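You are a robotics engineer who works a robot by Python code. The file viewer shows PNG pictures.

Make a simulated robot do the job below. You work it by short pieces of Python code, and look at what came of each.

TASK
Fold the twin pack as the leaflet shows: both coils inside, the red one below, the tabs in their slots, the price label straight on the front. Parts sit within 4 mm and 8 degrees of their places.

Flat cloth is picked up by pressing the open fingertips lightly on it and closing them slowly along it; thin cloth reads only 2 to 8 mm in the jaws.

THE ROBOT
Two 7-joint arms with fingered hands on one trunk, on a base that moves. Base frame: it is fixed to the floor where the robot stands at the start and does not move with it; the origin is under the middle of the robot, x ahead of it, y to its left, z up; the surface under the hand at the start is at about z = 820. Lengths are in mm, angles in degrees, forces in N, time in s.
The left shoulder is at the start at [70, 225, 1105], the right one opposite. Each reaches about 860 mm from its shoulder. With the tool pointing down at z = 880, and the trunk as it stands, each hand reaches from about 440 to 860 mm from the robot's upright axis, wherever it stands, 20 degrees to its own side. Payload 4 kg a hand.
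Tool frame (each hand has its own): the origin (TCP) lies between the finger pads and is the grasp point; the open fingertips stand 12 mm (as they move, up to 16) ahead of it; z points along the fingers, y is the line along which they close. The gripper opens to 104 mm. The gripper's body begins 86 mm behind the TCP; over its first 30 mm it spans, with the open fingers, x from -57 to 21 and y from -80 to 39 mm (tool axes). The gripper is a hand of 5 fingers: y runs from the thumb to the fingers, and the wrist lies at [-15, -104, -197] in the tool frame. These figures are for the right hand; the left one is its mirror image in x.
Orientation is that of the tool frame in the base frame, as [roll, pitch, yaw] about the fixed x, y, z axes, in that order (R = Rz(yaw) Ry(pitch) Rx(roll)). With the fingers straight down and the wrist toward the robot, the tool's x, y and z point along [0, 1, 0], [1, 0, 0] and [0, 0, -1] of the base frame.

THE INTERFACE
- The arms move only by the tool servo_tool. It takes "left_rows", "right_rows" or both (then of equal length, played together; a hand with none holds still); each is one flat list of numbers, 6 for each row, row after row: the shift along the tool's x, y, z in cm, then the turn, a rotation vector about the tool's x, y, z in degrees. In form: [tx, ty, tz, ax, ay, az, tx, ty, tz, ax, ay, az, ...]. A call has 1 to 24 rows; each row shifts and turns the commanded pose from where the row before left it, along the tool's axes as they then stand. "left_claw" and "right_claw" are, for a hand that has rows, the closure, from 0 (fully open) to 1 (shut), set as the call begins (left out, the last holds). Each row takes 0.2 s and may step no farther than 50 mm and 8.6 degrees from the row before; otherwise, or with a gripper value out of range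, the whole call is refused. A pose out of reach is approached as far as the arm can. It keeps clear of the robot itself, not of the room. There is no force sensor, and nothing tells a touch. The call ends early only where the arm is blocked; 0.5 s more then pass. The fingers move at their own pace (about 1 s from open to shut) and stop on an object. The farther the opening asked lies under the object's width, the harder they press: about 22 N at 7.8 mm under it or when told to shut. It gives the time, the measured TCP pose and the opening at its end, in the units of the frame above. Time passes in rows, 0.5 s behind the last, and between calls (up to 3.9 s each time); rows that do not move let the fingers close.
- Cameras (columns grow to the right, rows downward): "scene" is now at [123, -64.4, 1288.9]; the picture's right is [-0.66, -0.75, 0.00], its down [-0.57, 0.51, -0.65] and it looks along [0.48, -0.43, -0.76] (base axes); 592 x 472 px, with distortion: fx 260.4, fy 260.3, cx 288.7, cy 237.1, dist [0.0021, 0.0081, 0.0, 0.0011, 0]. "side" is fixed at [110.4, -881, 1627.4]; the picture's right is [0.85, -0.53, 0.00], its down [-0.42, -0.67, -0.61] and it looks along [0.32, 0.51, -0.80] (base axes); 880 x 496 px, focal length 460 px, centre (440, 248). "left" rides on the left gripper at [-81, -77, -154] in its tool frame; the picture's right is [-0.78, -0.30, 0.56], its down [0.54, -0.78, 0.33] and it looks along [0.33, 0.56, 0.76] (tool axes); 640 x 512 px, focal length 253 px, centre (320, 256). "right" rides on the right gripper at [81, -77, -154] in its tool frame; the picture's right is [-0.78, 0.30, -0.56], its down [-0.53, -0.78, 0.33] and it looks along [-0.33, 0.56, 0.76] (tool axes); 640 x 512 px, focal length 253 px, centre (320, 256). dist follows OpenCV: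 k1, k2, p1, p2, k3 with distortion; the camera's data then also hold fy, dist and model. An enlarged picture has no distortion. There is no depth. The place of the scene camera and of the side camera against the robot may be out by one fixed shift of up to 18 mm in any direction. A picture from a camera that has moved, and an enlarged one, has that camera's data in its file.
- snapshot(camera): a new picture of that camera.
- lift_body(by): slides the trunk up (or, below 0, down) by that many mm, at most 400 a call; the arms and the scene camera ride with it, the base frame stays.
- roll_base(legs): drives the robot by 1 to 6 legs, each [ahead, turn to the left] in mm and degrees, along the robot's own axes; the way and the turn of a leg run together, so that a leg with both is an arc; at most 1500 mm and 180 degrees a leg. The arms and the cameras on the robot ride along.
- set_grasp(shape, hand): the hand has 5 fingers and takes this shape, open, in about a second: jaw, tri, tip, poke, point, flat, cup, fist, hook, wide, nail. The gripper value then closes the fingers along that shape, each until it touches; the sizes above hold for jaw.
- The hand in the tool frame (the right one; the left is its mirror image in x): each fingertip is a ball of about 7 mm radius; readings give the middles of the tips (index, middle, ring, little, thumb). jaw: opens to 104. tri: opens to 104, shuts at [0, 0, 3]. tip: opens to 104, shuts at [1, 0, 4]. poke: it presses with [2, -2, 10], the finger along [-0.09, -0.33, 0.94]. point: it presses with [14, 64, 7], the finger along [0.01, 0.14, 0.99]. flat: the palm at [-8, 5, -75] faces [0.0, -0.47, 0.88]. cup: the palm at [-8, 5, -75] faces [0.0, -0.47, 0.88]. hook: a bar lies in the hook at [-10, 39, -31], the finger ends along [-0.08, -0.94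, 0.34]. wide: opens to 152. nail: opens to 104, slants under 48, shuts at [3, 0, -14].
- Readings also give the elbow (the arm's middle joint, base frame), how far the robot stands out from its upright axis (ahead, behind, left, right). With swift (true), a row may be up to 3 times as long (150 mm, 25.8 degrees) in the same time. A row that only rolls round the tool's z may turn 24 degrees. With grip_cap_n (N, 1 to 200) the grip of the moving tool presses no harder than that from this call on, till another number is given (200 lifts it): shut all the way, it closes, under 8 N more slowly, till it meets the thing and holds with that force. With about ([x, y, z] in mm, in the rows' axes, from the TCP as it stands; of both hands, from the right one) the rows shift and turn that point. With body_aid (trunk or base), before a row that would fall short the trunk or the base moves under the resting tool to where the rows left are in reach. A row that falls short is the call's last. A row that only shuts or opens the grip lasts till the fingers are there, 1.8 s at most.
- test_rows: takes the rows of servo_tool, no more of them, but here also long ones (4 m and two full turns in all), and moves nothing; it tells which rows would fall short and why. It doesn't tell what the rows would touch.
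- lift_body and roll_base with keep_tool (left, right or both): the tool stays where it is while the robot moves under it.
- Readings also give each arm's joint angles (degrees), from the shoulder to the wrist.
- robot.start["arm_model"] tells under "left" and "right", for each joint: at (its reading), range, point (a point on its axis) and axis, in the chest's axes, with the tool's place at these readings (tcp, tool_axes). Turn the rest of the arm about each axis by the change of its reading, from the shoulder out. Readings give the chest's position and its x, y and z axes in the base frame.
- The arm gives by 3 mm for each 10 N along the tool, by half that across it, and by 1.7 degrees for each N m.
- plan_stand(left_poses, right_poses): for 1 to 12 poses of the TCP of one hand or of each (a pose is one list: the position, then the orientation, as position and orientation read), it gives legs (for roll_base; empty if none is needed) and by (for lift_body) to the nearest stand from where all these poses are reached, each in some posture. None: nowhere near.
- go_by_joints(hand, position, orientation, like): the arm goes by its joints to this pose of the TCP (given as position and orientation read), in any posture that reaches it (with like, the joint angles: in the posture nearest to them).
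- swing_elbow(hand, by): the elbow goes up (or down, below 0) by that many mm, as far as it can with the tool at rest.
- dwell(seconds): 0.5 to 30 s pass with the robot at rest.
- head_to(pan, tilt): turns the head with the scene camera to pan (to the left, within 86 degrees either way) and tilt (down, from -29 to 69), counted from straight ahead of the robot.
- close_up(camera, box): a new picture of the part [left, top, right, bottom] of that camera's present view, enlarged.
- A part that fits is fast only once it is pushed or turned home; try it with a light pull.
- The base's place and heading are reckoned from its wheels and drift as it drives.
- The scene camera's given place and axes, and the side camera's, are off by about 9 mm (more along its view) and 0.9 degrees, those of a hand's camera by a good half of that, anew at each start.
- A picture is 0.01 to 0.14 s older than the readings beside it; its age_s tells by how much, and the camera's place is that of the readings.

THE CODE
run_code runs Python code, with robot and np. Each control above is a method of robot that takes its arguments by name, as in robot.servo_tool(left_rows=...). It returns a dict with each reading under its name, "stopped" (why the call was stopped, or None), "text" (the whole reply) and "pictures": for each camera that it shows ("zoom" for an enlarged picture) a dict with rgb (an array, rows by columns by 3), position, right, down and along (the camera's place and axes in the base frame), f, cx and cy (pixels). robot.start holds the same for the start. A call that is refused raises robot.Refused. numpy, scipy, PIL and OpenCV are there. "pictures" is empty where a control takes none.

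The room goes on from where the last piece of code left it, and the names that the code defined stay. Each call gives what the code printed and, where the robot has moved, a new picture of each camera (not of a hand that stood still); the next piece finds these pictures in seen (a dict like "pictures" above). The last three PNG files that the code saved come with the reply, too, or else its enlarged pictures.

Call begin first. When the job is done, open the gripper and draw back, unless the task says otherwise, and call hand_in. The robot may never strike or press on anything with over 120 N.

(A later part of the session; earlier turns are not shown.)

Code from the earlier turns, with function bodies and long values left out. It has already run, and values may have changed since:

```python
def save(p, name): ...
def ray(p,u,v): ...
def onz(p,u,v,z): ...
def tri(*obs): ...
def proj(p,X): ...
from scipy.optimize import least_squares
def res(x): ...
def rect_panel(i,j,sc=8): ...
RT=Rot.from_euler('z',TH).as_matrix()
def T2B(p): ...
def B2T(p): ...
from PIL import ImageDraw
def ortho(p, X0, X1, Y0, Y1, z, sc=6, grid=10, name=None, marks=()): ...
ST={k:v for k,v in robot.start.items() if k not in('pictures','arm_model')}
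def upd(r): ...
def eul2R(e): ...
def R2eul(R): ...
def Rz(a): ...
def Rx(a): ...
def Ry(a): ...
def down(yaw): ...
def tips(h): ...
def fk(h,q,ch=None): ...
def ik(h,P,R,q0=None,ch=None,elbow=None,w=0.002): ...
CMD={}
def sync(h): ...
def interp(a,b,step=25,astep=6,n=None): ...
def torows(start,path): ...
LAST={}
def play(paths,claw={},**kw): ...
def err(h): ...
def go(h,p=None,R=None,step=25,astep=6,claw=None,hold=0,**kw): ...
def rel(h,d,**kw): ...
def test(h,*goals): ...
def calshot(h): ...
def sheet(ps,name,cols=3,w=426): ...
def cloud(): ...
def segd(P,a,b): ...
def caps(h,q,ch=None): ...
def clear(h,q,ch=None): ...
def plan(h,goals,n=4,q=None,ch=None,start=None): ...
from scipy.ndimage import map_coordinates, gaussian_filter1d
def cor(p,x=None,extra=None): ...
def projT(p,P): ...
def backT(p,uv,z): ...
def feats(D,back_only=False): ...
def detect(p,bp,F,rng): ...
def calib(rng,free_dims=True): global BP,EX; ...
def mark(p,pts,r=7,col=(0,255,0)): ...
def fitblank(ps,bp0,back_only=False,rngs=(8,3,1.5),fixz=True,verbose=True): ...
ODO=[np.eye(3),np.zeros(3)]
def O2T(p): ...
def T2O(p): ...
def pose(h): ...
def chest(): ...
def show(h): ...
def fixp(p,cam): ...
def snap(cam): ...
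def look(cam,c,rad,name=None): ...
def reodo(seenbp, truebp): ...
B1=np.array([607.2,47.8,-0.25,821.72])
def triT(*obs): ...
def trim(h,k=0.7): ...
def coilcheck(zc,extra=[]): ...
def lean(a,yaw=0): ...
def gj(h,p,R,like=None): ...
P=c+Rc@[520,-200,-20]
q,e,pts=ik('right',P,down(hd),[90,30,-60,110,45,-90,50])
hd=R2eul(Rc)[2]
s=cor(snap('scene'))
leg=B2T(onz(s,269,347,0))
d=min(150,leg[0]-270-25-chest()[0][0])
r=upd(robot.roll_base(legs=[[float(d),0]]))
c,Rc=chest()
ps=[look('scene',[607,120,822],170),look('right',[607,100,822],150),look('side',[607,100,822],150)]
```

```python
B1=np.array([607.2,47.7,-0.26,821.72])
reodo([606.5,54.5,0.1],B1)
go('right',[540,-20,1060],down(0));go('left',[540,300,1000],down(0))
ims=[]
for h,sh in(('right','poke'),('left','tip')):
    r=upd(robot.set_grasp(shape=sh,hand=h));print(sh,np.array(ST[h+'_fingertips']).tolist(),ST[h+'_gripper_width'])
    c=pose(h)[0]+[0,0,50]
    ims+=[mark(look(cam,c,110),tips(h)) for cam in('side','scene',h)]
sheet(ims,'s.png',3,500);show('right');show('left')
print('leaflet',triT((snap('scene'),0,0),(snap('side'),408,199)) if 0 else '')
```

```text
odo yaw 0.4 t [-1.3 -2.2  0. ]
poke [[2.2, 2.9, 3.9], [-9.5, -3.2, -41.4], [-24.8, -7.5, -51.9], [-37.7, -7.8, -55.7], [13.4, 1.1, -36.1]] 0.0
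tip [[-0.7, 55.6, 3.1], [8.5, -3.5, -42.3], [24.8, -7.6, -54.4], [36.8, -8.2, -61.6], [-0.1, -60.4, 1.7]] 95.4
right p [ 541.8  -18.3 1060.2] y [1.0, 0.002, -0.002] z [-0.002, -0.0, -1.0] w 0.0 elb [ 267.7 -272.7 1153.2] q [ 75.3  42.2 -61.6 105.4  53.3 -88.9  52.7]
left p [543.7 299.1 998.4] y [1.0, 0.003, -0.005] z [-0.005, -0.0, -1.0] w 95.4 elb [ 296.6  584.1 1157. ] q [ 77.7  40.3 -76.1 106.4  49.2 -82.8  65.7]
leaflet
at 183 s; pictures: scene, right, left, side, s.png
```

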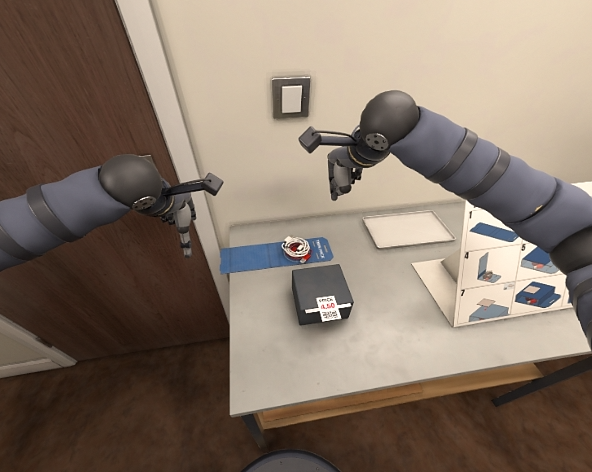

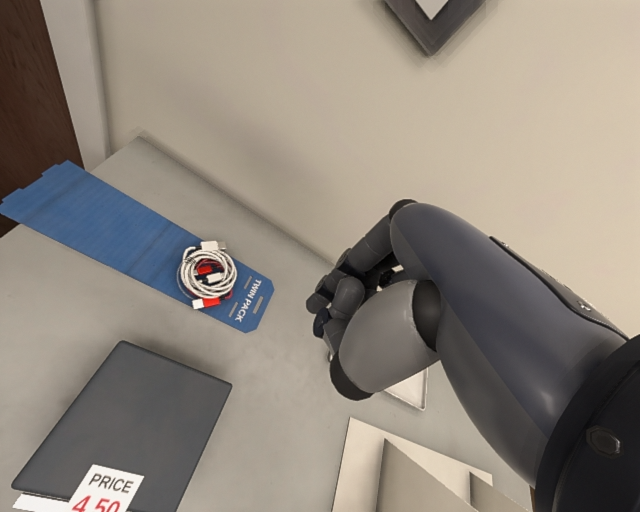

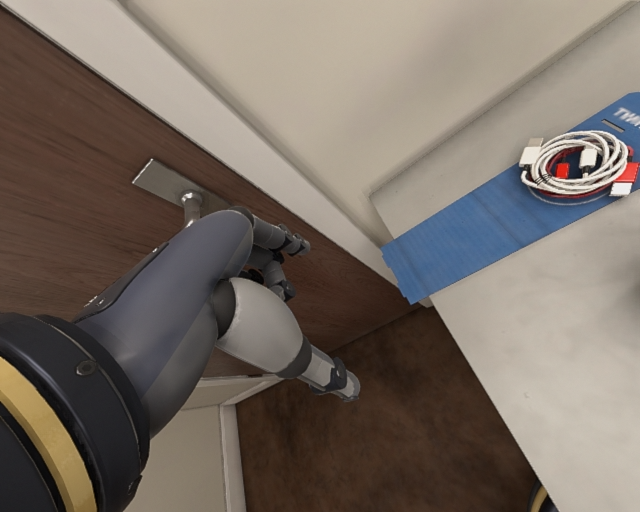

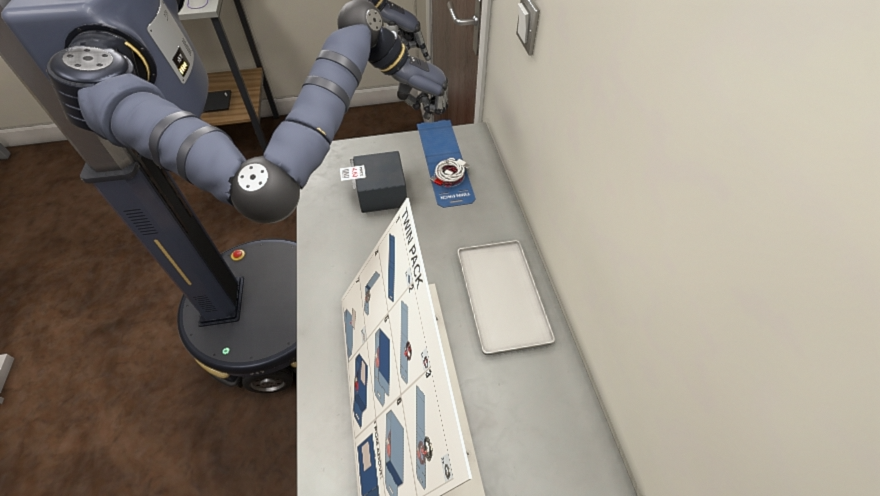

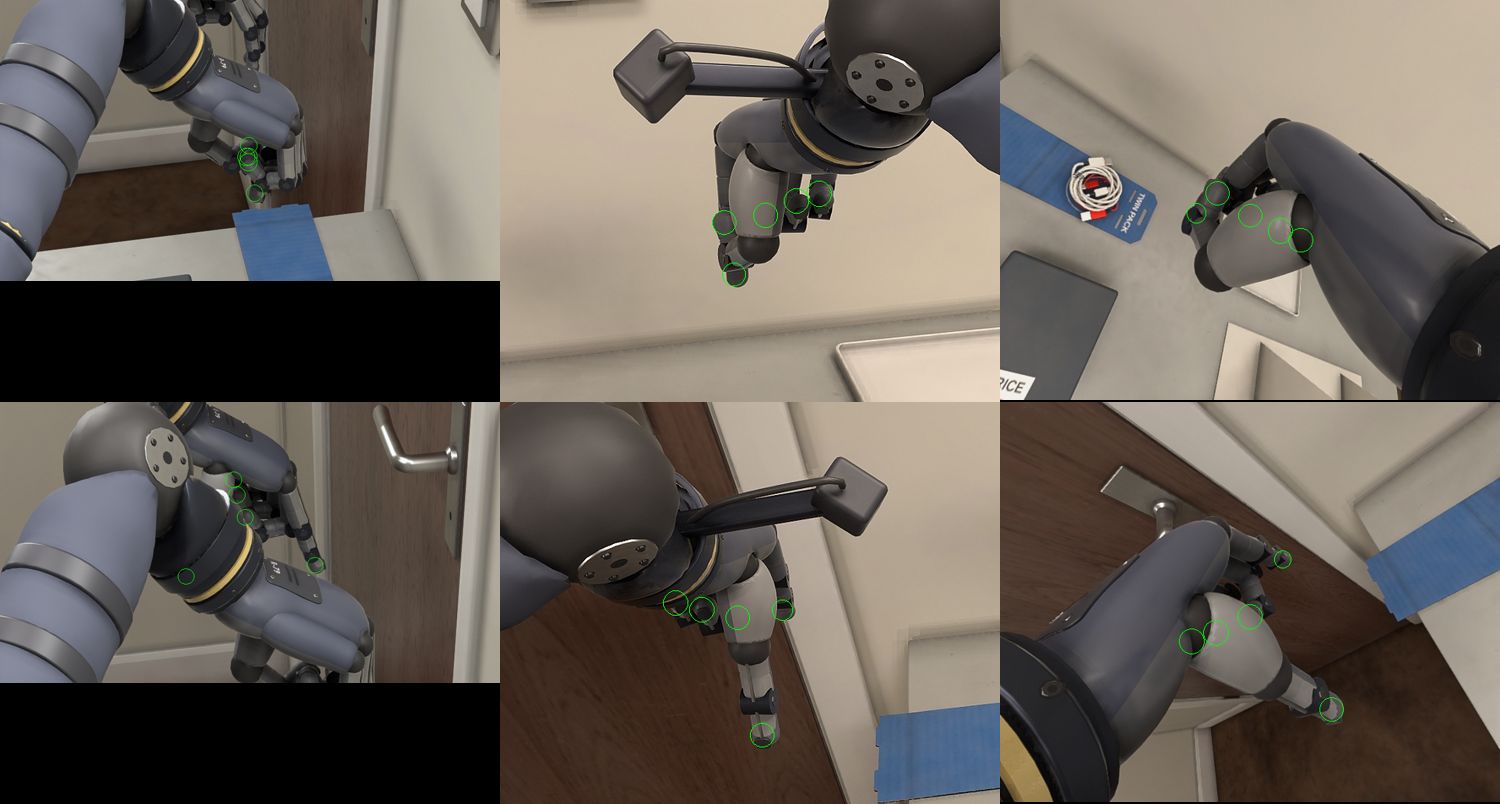

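```python
PK=np.array([2.2,2.9,3.9])
def at(P,R,off): return np.array(P,float)-R@off,R
Rr=lean(-18)
for P in([607,-30,930],[607,-23,860]):
    go('right',*at(P,Rr,PK),step=15,astep=4);c=clear('right',ST['right_joint angles']);print(c,O2T(ST['right_elbow']),err('right')[0])
trim('right',.6)
go('right',*at([607,-23,838],Rr,PK),step=5);print(err('right')[0],clear('right',ST['right_joint angles']));trim('right',.4)
ps=[look(c,[607,-10,830],60) for c in('scene','side','right')]
sheet([mark(p,tips('right')[:1]) for p in ps],'s.png',3,500);print(tips('right')[0])
```

```text
{'leaflet': (65, 'fore'), 'disp': (129, 'palm'), 'table': (151, 'palm'), 'wall': (118, 'palm'), 'stand': (214, 'upper')} [ 239.7 -271.  1084.4] [ 2.6  1.2 -2. ]
{'leaflet': (60, 'fore'), 'disp': (66, 'wrist'), 'table': (80, 'palm'), 'wall': (119, 'palm'), 'stand': (185, 'fore')} [ 233.8 -260.2 1060.7] [ 0.5  1.1 -4.3]
[ 1.   0.6 -0.4] {'leaflet': (58, 'fore'), 'disp': (51, 'wrist'), 'table': (61, 'palm'), 'wall': (120, 'palm'), 'stand': (176, 'fore')}
[605.8 -23.  837.9]
at 189 s; pictures: scene, right, side, s.png
```

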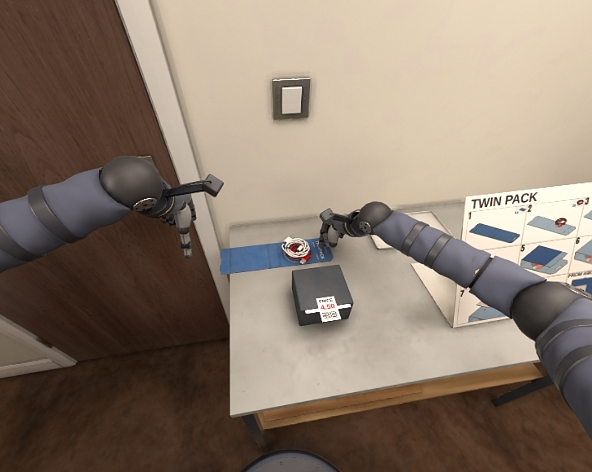

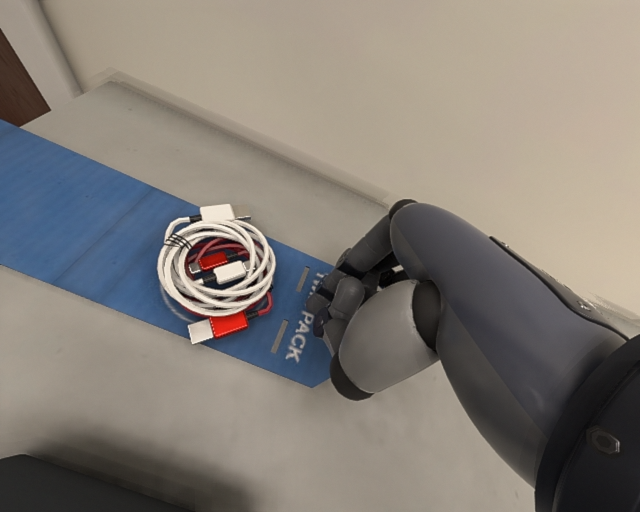

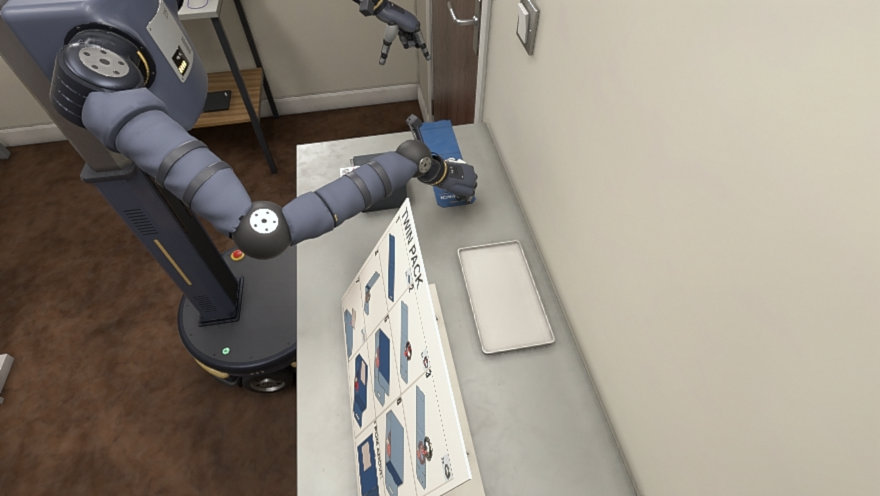

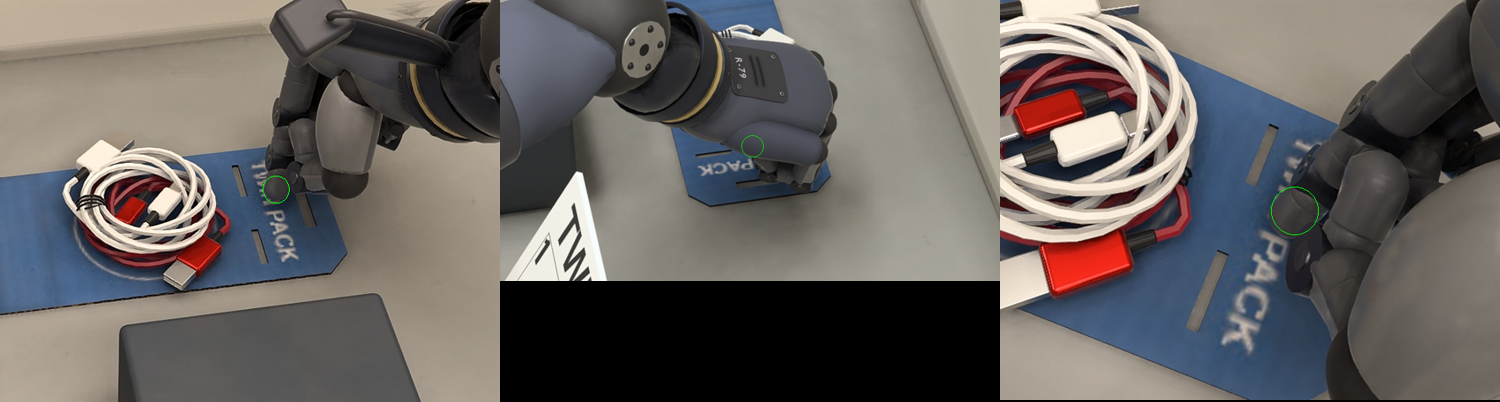

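```python
for z in (833,831,829.5,828,827,826,825,824):
    go('right',*at([607.5,-23,z],Rr,PK),step=2);e=err('right')[0];print(z,e,tips('right')[0])
    if e[2]>3.3: break
go('left',[590,330,900],lean(45),claw=0.45,step=15,astep=5);print(clear('left',ST['left_joint angles']))
go('left',[607,310,810],lean(78),step=12,astep=4,hold=2);show('left');print(clear('left',ST['left_joint angles']),tips('left'),err('left'));print(ST['left_fingertips'])
```

```text
833 [0.9 0.5 0.3] [606.2 -23.2 833.6]
831 [0.1 0.3 0.7] [605.4 -23.4 832. ]
829.5 [-0.6 -0.5  0.2] [604.7 -24.2 830. ]
828 [-0.2 -0.5  1.3] [605.1 -24.1 829.6]
827 [ 0.4 -0.2  2.1] [605.1 -23.6 829.5]
826 [ 0.8 -0.1  2.8] [605.6 -23.9 830.7]
825 [-0.3  0.1  2. ] [597.6 -22.4 832.5]
824 [0.1 1.1 3.9] [600.5 -21.9 830.7]
{'leaflet': (617, 'cam'), 'disp': (306, 'palm'), 'table': (169, 'palm'), 'wall': (106, 'palm'), 'stand': (651, 'palm')}
left p [608.9 309.8 810. ] y [1.0, -0.004, 0.0] z [-0.003, -0.978, -0.21] w 57.3 elb [221.5 509.7 962.6] q [ 34.2  23.2 -31.9  41.8 133.9 -48.7 -27.3]
{'leaflet': (676, 'palm'), 'disp': (313, 'palm'), 'table': (120, 'palm'), 'wall': (118, 'palm'), 'stand': (638, 'palm')} [[644.8 305.6 808.8]
 [603.9 358.4 811. ]
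 [601.6 368.2 797.2]
 [599.7 378.5 787.5]
 [572.1 307.  809.4]] (array([ 1.9, -0.2, -0. ]), array([ 0.1, -0. , -0.2]))
[[0.3, 35.9, 4.2], [9.2, -5.2, -47.7], [24.8, -7.6, -54.4], [36.4, -9.5, -62.4], [0.0, -36.8, 3.0]]
at 199 s; pictures: scene, right, left, side
```

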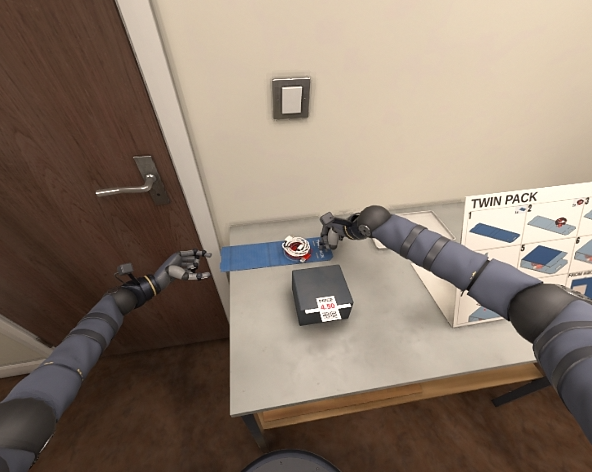

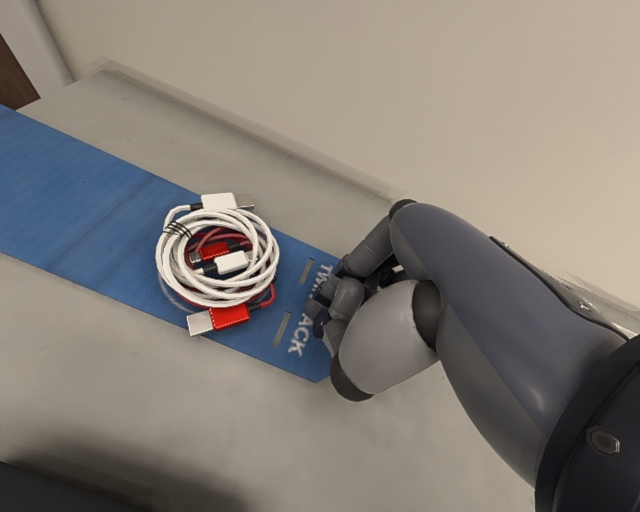

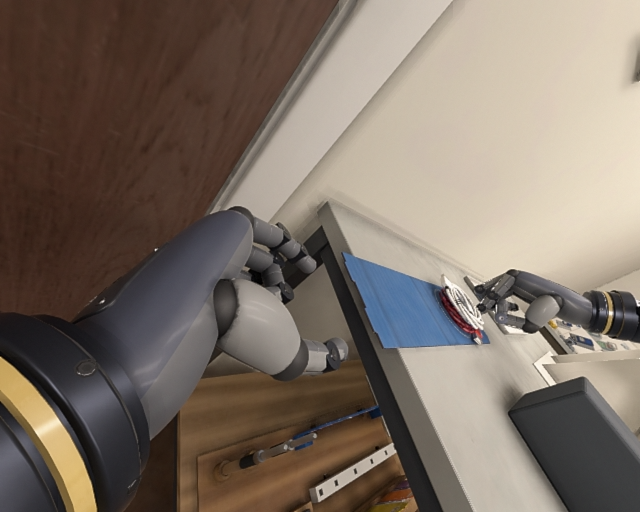

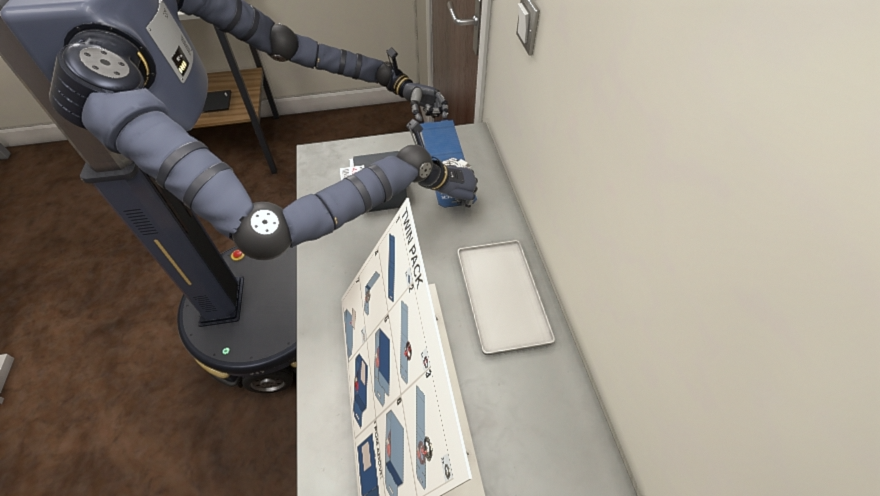

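```python
print(ST['right_fingertips'],err('right'))
ps=[look('scene',[607,120,822],170),look('right',[607,60,822],120),look('side',[607,150,822],150)]
bs=[fitblank([p],B1,rngs=(6,3,1.5)) for p in ps]
a=look('scene',[607,-10,830],60);b=look('left',[607,255,820],70);c=look('right',[607,-10,830],50);d=look('left',[607,0,840],60)
sheet([mark(a,tips('right')[:1]),mark(b,tips('left')[[0,4]]),c,d],'s.png',2,640)
```

```text
[[3.6, -2.5, 2.0], [-9.1, -4.0, -47.3], [-25.2, -6.5, -54.8], [-37.0, -7.6, -61.0], [6.1, -2.6, -40.4]] (array([2.7, 0.4, 2.7]), array([ 0. , -0.2,  0.1]))
blank [610.79, 46.85, -1.09, 821.72] n [160] rms 0.36
blank [608.85, 48.94, -1.08, 821.72] n [103] rms 0.43
blank [611.3, 47.19, -1.14, 821.72] n [91] rms 0.45
at 199 s; pictures: s.png
```

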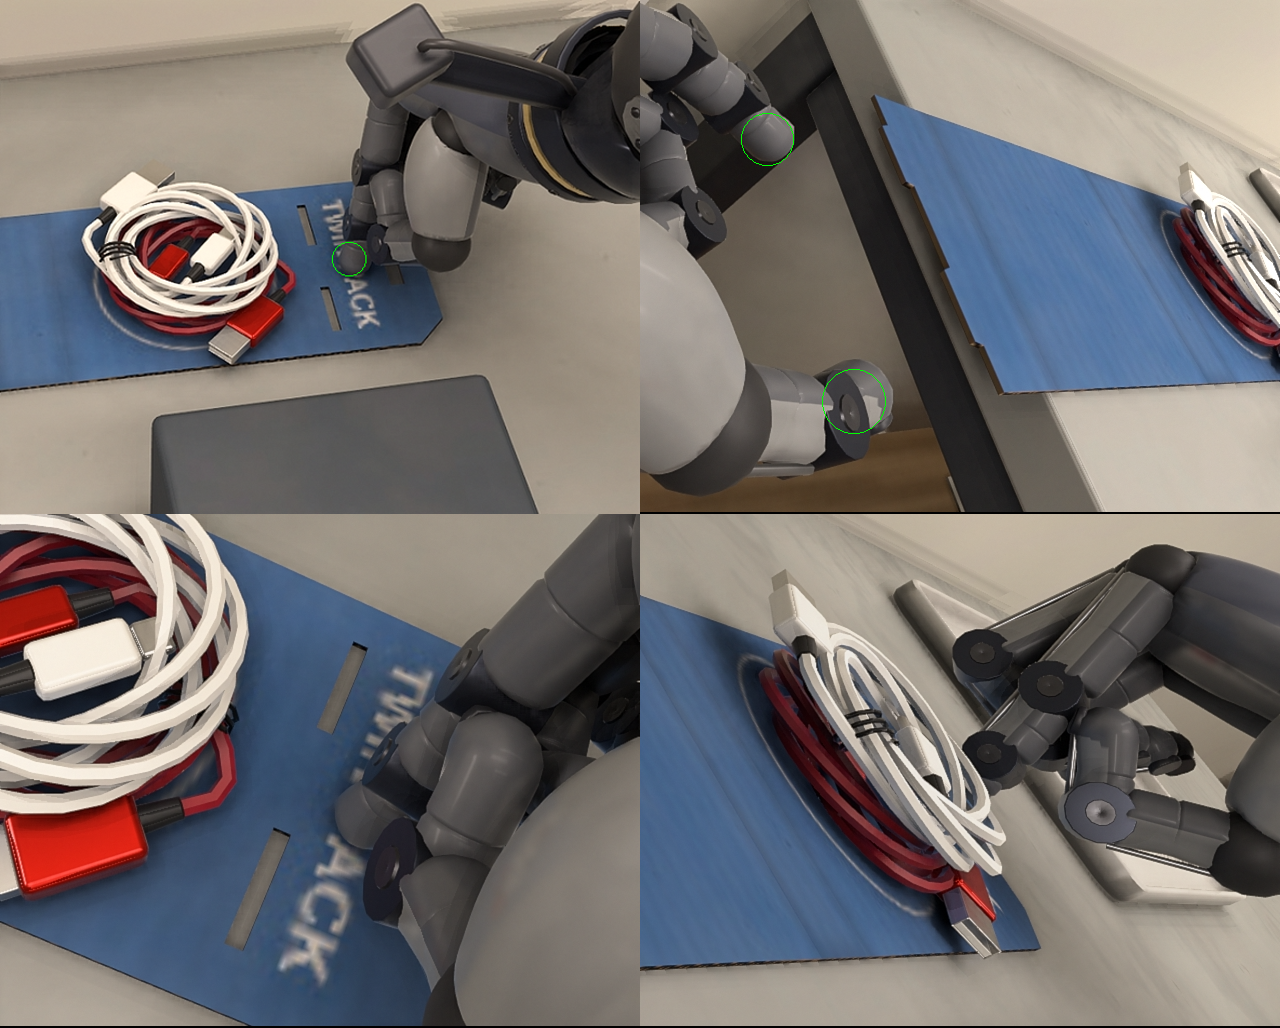

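```python
B=np.array([611.0,47.1,-1.1,821.72])
def bl(a,b,z): return np.array([*(B[:2]+Rz(B[2])[:2,:2]@[a,b]),z])
H2=np.array([53.2,821.0]);LT=np.array([0.15,-0.45,3.6])
def pushpose(th,rho=156,off=7.8,ln=None):
    t=np.radians(th);b,z=H2+rho*np.array([np.cos(t),np.sin(t)])+off*np.array([np.sin(t),-np.cos(t)])
    ln=78-th*0.35 if ln is None else ln
    return at(bl(0,b,z),Rz(B[2])@lean(ln),LT)
trim('left',.6)
p,R=pushpose(0,off=18);go('left',p+[0,25,0],R,step=6);go('left',p,R,step=5);print(err('left'),err('right'))
play({'left':interp(CMD['left'],pushpose(0),step=3)+[pushpose(t) for t in np.arange(1.5,20.1,1.5)]})
print(err('left'),err('right'),ST['right_fingertips'][0])
a=look('scene',[607,120,840],170);b=look('right',[607,110,840],110);c=look('left',[607,150,840],110)
sheet([a,b,c],'s.png',3,520)
```

```text
(array([ 2.4,  0.9, -0.3]), array([-0.3,  0.1,  0.5])) (array([2.2, 0.3, 2.5]), array([ 0.1, -0.2,  0.2]))
(array([ 0.8,  0.6, -0.7]), array([-0.4, -0.2,  0.4])) (array([1.8, 0.5, 2.5]), array([ 0.1, -0.2,  0.2])) [1.6, 2.3, 4.4]
at 206 s; pictures: scene, left, side, s.png
```

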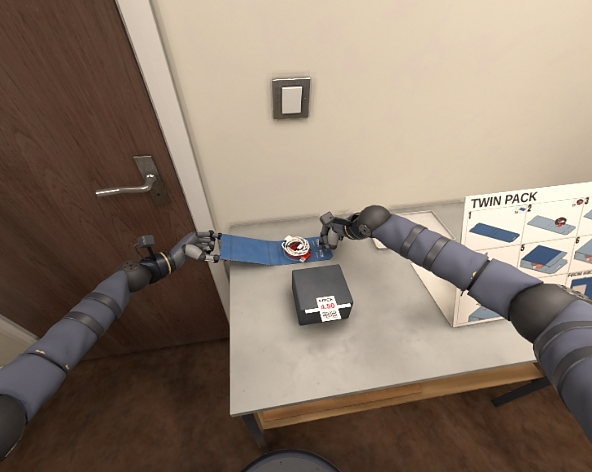

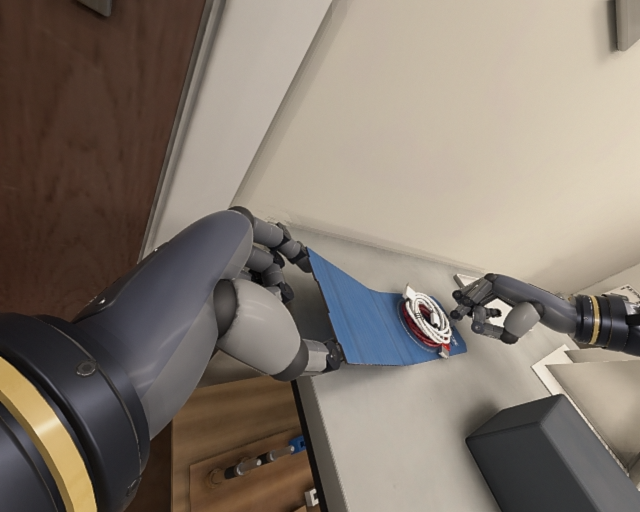

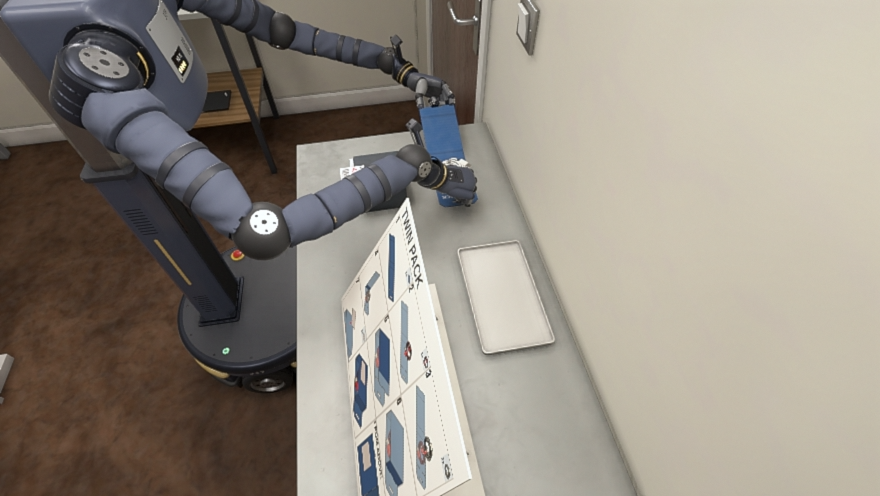

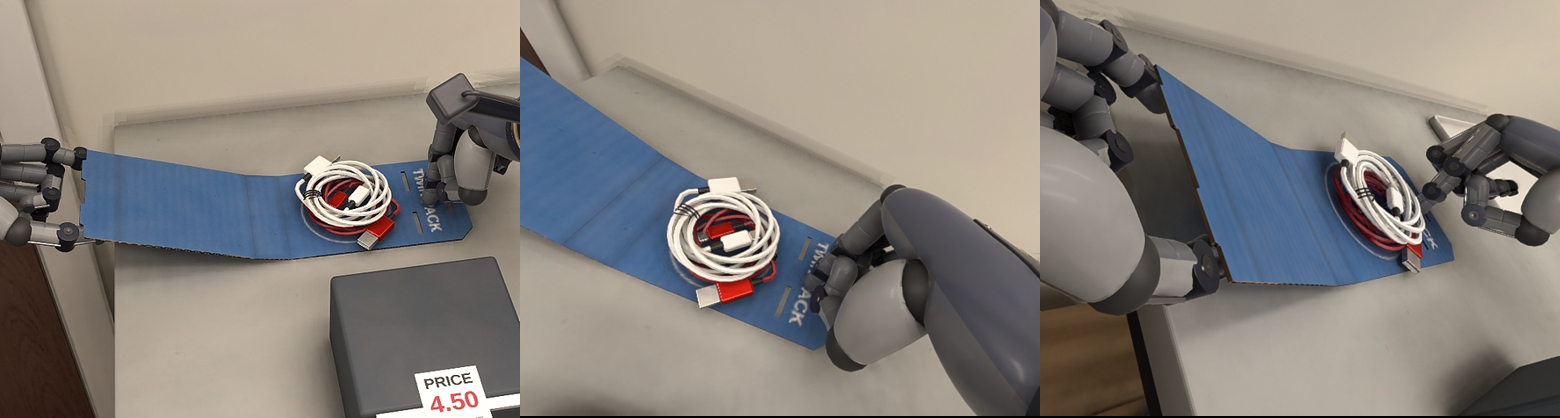

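```python
def chain(x):
    # x: X,Y,yaw,tilt,th2,th1,th3 -> list of (b,z) mid-plane points: header end, crease2, crease1, crease3, flap end, tab end
    P=[np.array([-101.6,820.9])];an=x[3]
    for L,d in((154.8,0),(29,x[4]),(110,x[5]),(26.5,x[6]),(3.1,0)):
        an+=d;P.append(P[-1]+L*np.array([np.cos(np.radians(an)),np.sin(np.radians(an))]))
    return np.array(P)
def cpt(x,a,bz):
    bz=np.asarray(bz,float);a=np.broadcast_to(a,bz.shape[:-1])
    xy=np.stack([a,bz[...,0]],-1)@Rz(x[2])[:2,:2].T+x[:2];return np.concatenate([xy,bz[...,1:2]],-1)
SEG=[]
for sg in(-47,47):
    SEG+=[(0,f,sg,1) for f in np.linspace(.1,.97,22)]+[(1,f,sg,1) for f in np.linspace(.15,.85,7)]+[(2,f,sg,1) for f in np.linspace(.04,.96,20)]+[(3,f,sg,1) for f in np.linspace(.15,.85,7)]
SEG+=[(0,0,a,0) for a in np.linspace(-32,32,12)]+[(3,1,a,0) for a in(-44,-40,-8,-4,0,4,8,40,44)]+[(4,1,a,0) for a in(-31,-27,-22,-17,17,22,27,31)]
SEG=np.array(SEG)
def segpts(x):
    C=chain(x);k=SEG[:,0].astype(int);d=C[k+1]-C[k];bz=C[k]+d*SEG[:,1:2];d=d/np.linalg.norm(d,axis=1,keepdims=True)
    P=cpt(x,SEG[:,2],bz);Q=cpt(x,SEG[:,2]+(1-SEG[:,3]),bz+d*SEG[:,3:4]);return P,Q
def fitchain(ps,x0,rngs=(8,4,2),pri=(.3,.3,.5,1,.03,.03,.03)):
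    x=np.array(x0,float);Qs=[cor(p) for p in ps]
    for rng in rngs:
        P,Q=segpts(x);OB=[]
        for q in Qs:
            u=projT(q,P);t=projT(q,Q)-u;t/=np.linalg.norm(t,axis=1,keepdims=True)+1e-9;n=np.c_[-t[:,1],t[:,0]]
            dep=(P@RT.T-q['position'])@q['along'];sc=q['f']/np.maximum(dep,1)
            ts=np.linspace(-rng-1.5,rng+1.5,int((2*rng+3)/.15));uv=u[:,None]+ts[None,:,None]*(n*sc[:,None])[:,None]
            im=q['rgb'].astype(float);H,W=im.shape[:2];ok=(dep>30)&((uv[...,0]>1)&(uv[...,0]<W-2)&(uv[...,1]>1)&(uv[...,1]<H-2)).all(1)
            blu=map_coordinates((im[...,2]-im[...,0])/(im[...,2]+im[...,0]+20),[uv[...,1],uv[...,0]],order=1);o=[]
            for i in np.where(ok)[0]:
                g=np.abs(gaussian_filter1d(blu[i],2.5,order=1));j=10+np.argmax(g[10:-10]);a_,b_=blu[i,j-9],blu[i,j+9]
                if max(a_,b_)>.17 and min(a_,b_)<.07: o.append((i,*uv[i,j],*n[i],sc[i]))
            OB.append(np.array(o).reshape(-1,6))
        def f(y):
            P,_=segpts(y);r=[(y-x0)*np.array(pri)]
            for q,o in zip(Qs,OB):
                if len(o):
                    d=((projT(q,P[o[:,0].astype(int)])-o[:,1:3])*o[:,3:5]).sum(1)/o[:,5]/1.0;r.append(d/np.sqrt(1+d*d/2)**.7)
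            return np.concatenate(r)
        s=least_squares(f,x);x=s.x
    print('chain',np.round(x,1).tolist(),'n',[len(o) for o in OB],'rms',round(float(np.sqrt(np.mean(s.fun**2))),2));return x
def over(p,x,pts=(),col=(255,255,0)):
    q=cor(p);im=mark(p,pts);dr=ImageDraw.Draw(im);C=chain(x)
    L=lambda P:dr.line([tuple(u) for u in projT(q,P)],fill=col)
    for a in(-47,47): L(cpt(x,a,C[:5]))
    for k in range(5): L(cpt(x,np.array([-47,47]),C[[k,k]]))
    for a0,a1 in((13,35),(-13,-35)): L(cpt(x,np.array([a0,a0,a1,a1]),C[[4,5,5,4]]))
    return im
X=fitchain([a,b,c],[611,47.1,-1.1,0,5,18,0])
sheet([over(p,X,tips('left')[[0,4]]) for p in(a,b,c)],'s.png',2,700)
```

```text
chain [611.9, 47.2, -0.6, 0.4, 10.2, 10.9, -3.3] n [121, 67, 122] rms 0.52
at 206 s; pictures: s.png
```

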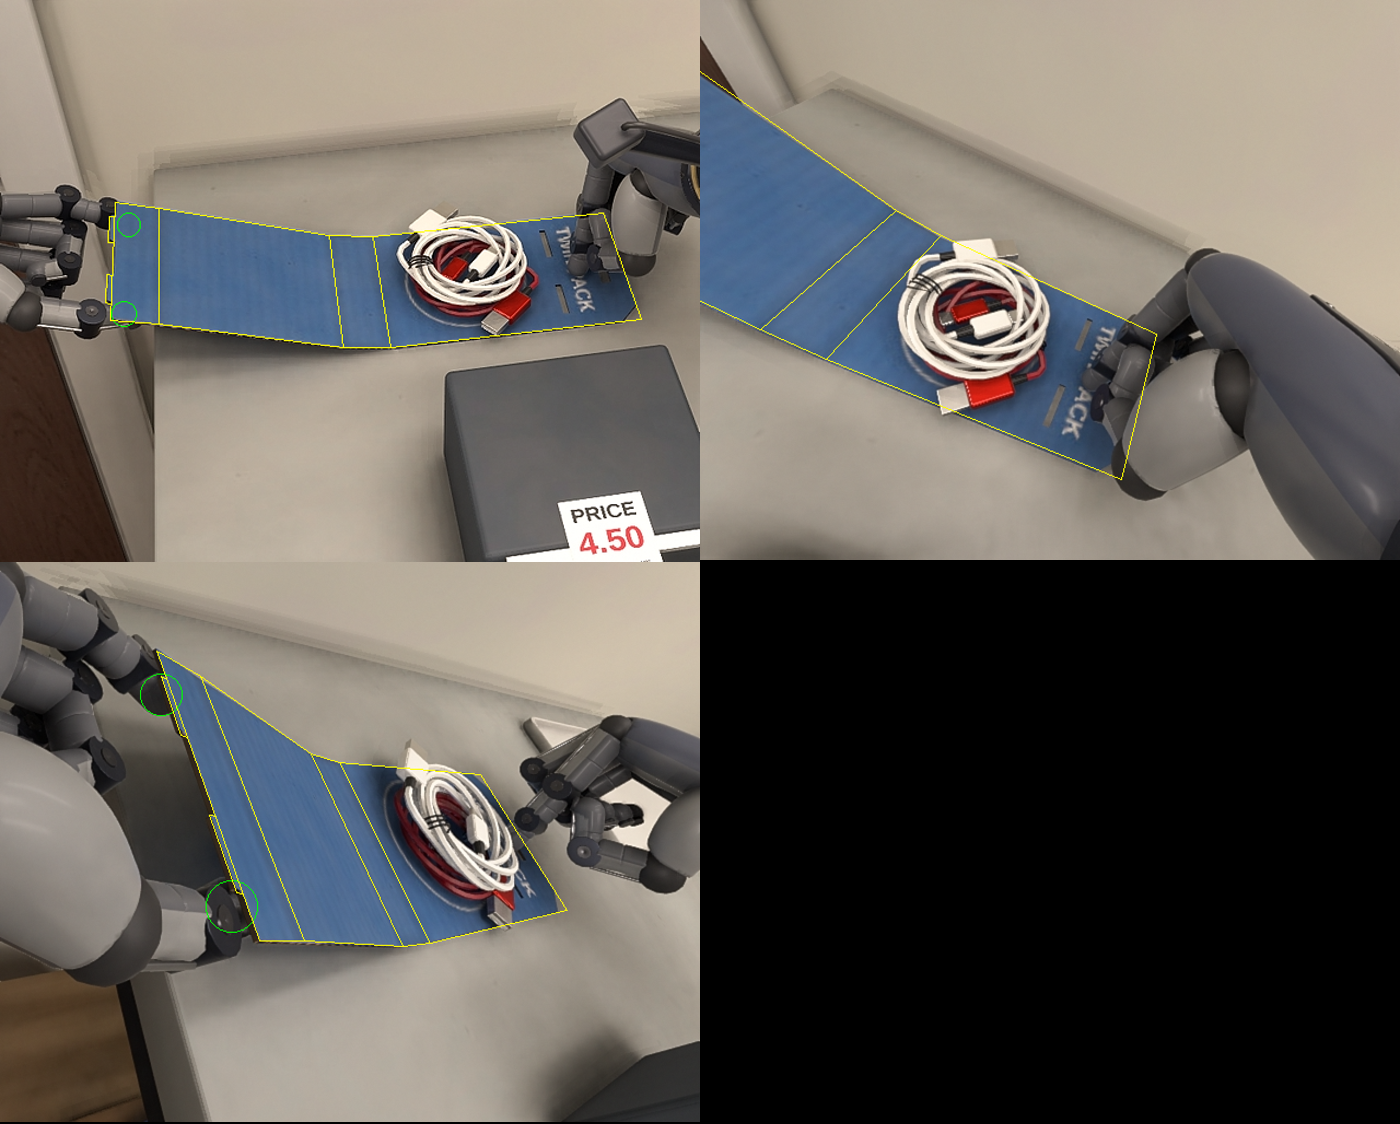

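```python
def obs(x0,c=[610,100,870],r=130,name='s.png',cams=('scene','right','left'),**k):
    ps=[look(cam,c,r*(1.15 if cam=='scene' else 1)) for cam in cams]
    x=fitchain(ps,x0,**k);sheet([over(p,x,tips('left')[[0,4]]) for p in ps],name,2,700);LAST['ps']=ps;return x
B[:3]=[611.5,47.2,-0.8]
play({'left':[pushpose(t,rho=156-(t-20)*.33) for t in np.arange(21.5,50.1,1.5)]})
print(err('left'),err('right'))
X=obs([611.5,47.2,-.7,0,30,25,0],rngs=(14,8,4,2))
```

```text
(array([1.7, 0.4, 0.5]), array([-0.3, -0. ,  0.1])) (array([1. , 2. , 3.6]), array([ 0.1, -0.2,  0.2]))
chain [613.2, 46.9, -0.2, 0.3, 34.4, 19.7, 0.6] n [122, 63, 87] rms 0.56
at 211 s; pictures: scene, left, side, s.png
```

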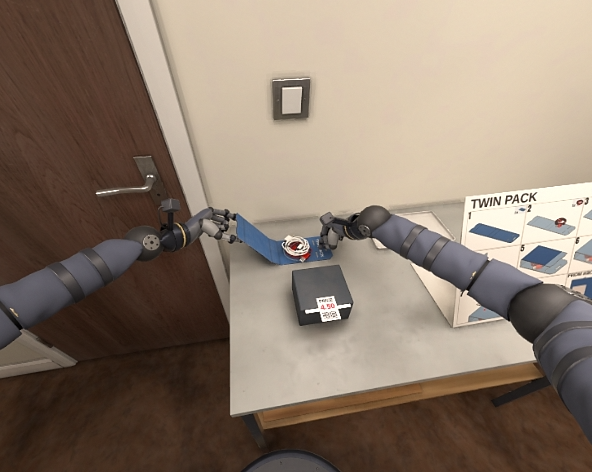

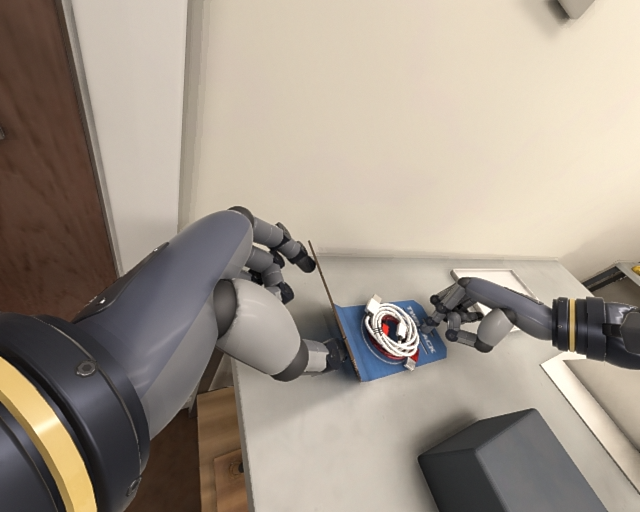

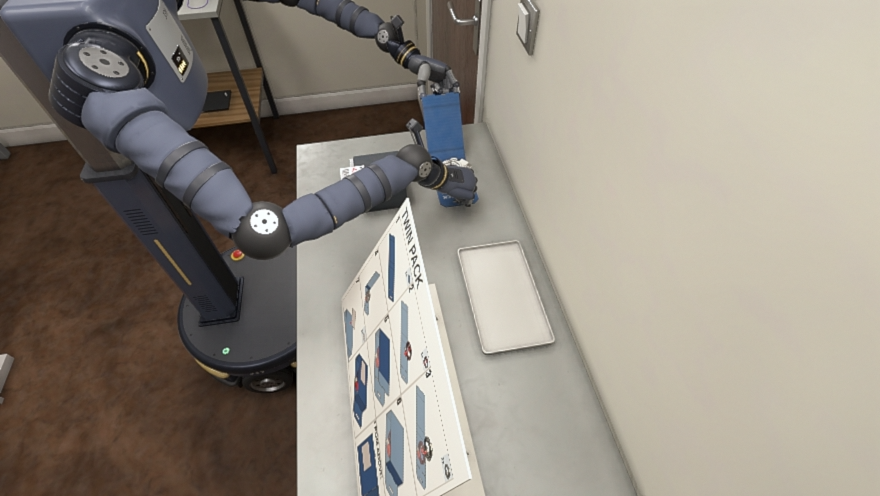

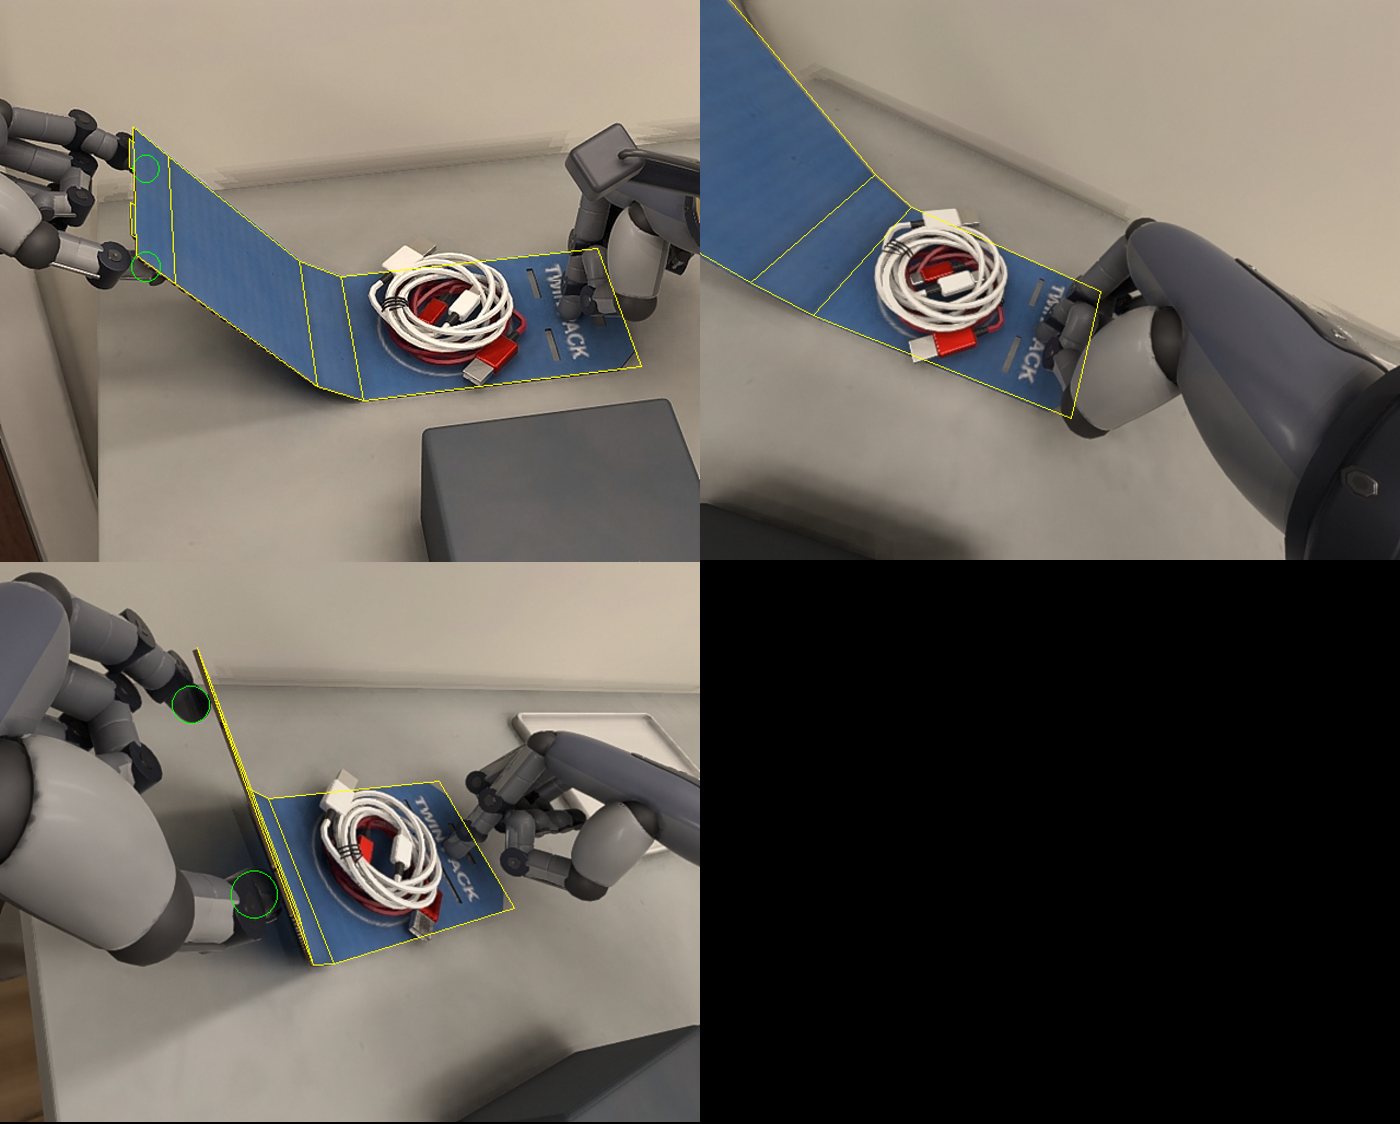

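```python
B[:3]=[612.8,46.9,-0.3]
play({'left':[pushpose(t,rho=146-(t-50)*.25) for t in np.arange(52,86.1,2)]})
print(err('left'),err('right'),clear('left',ST['left_joint angles']))
X=obs([613,47,-.2,0,68,22,0],c=[610,80,890],rngs=(14,8,4,2))
```

```text
(array([ 2.4,  1.7, -0.3]), array([-0.1,  0. ,  0.3])) (array([1.1, 2. , 3.5]), array([ 0.1, -0.2,  0.2])) {'leaflet': (422, 'cam'), 'disp': (168, 'palm'), 'table': (146, 'palm'), 'wall': (110, 'palm'), 'stand': (474, 'palm')}
chain [612.8, 47.0, 0.0, 0.6, 61.1, 31.7, -3.5] n [89, 66, 93] rms 0.53
at 215 s; pictures: scene, left, side, s.png
```

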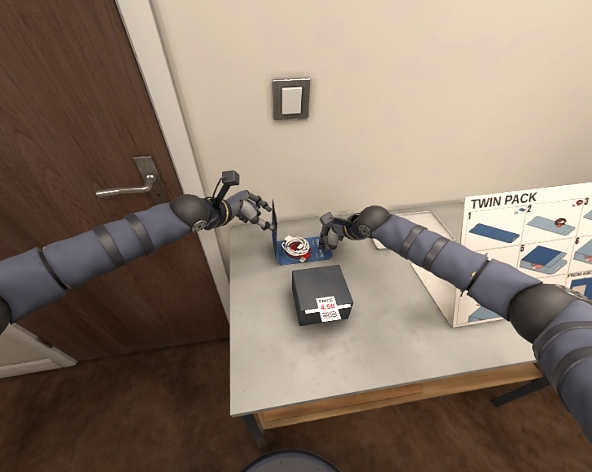

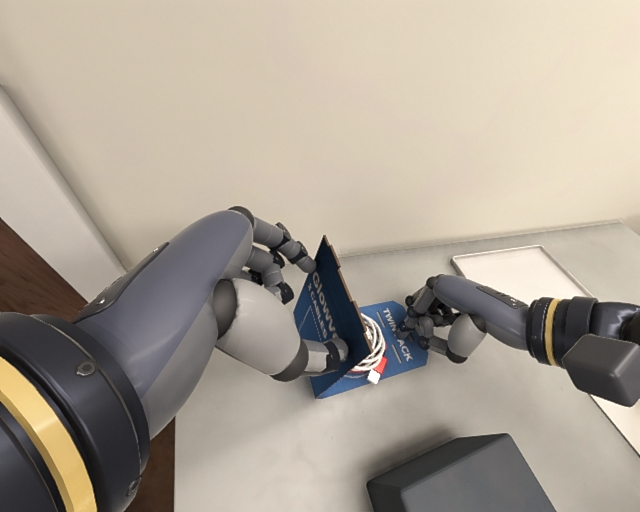

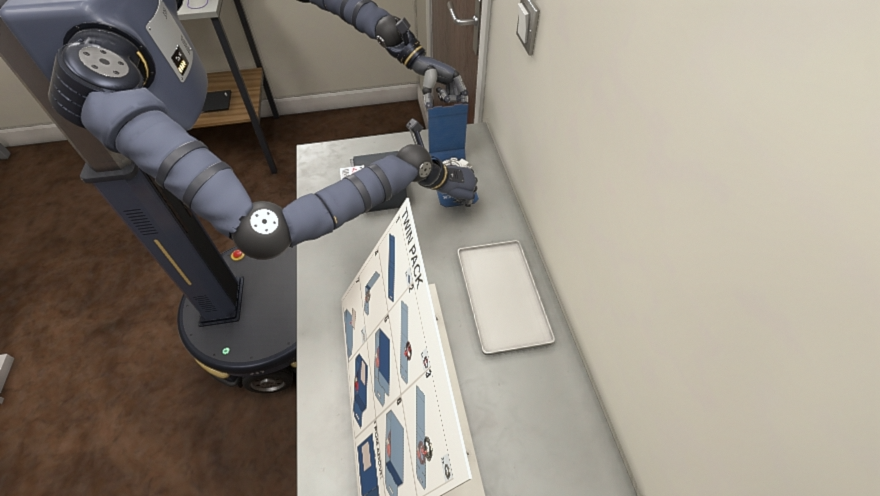

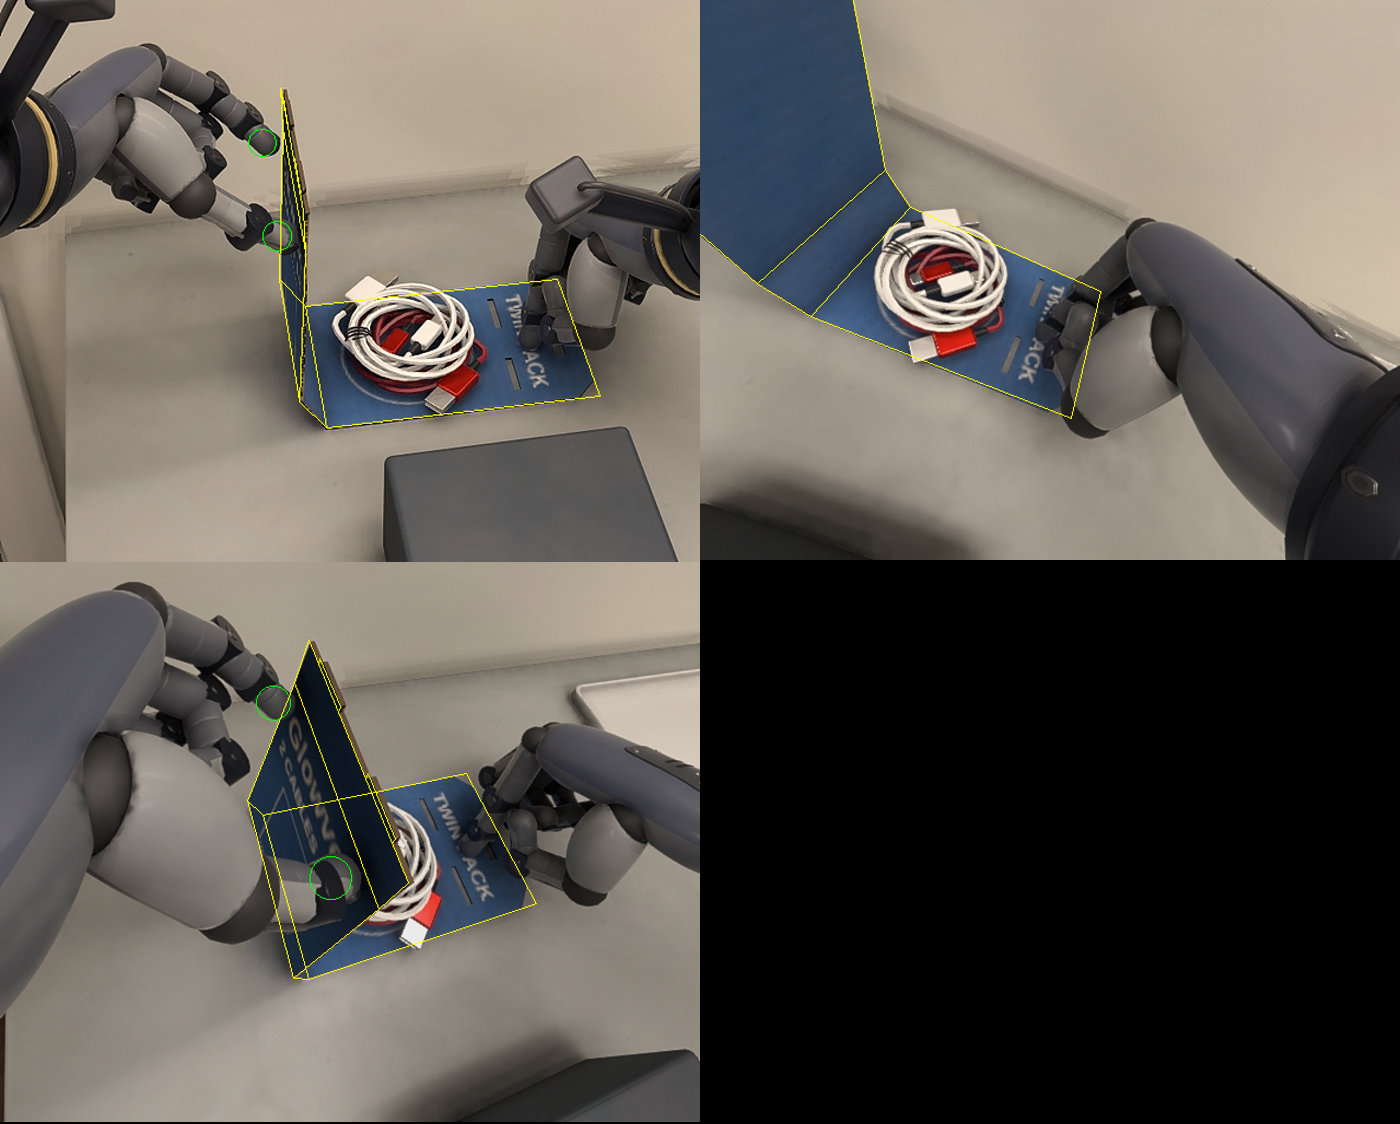

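```python
play({'left':[pushpose(t,rho=137) for t in np.arange(84,59.9,-3)]})
X1=obs([613,47,0,0,45,22,0],c=[610,100,890],rngs=(20,12,6,3),name='s1.png')
play({'left':[pushpose(t,rho=137) for t in np.arange(57,35.9,-3)]})
X2=obs([613,47,0,0,40,15,0],c=[610,100,890],rngs=(20,12,6,3))
```

```text
chain [614.0, 46.6, -0.1, -0.2, 45.5, 19.7, -1.4] n [121, 64, 106] rms 0.8
chain [613.5, 46.5, -0.3, 0.3, 33.3, 12.8, 1.2] n [123, 65, 97] rms 0.76
at 219 s; pictures: scene, left, side, s1.png, s.png
```

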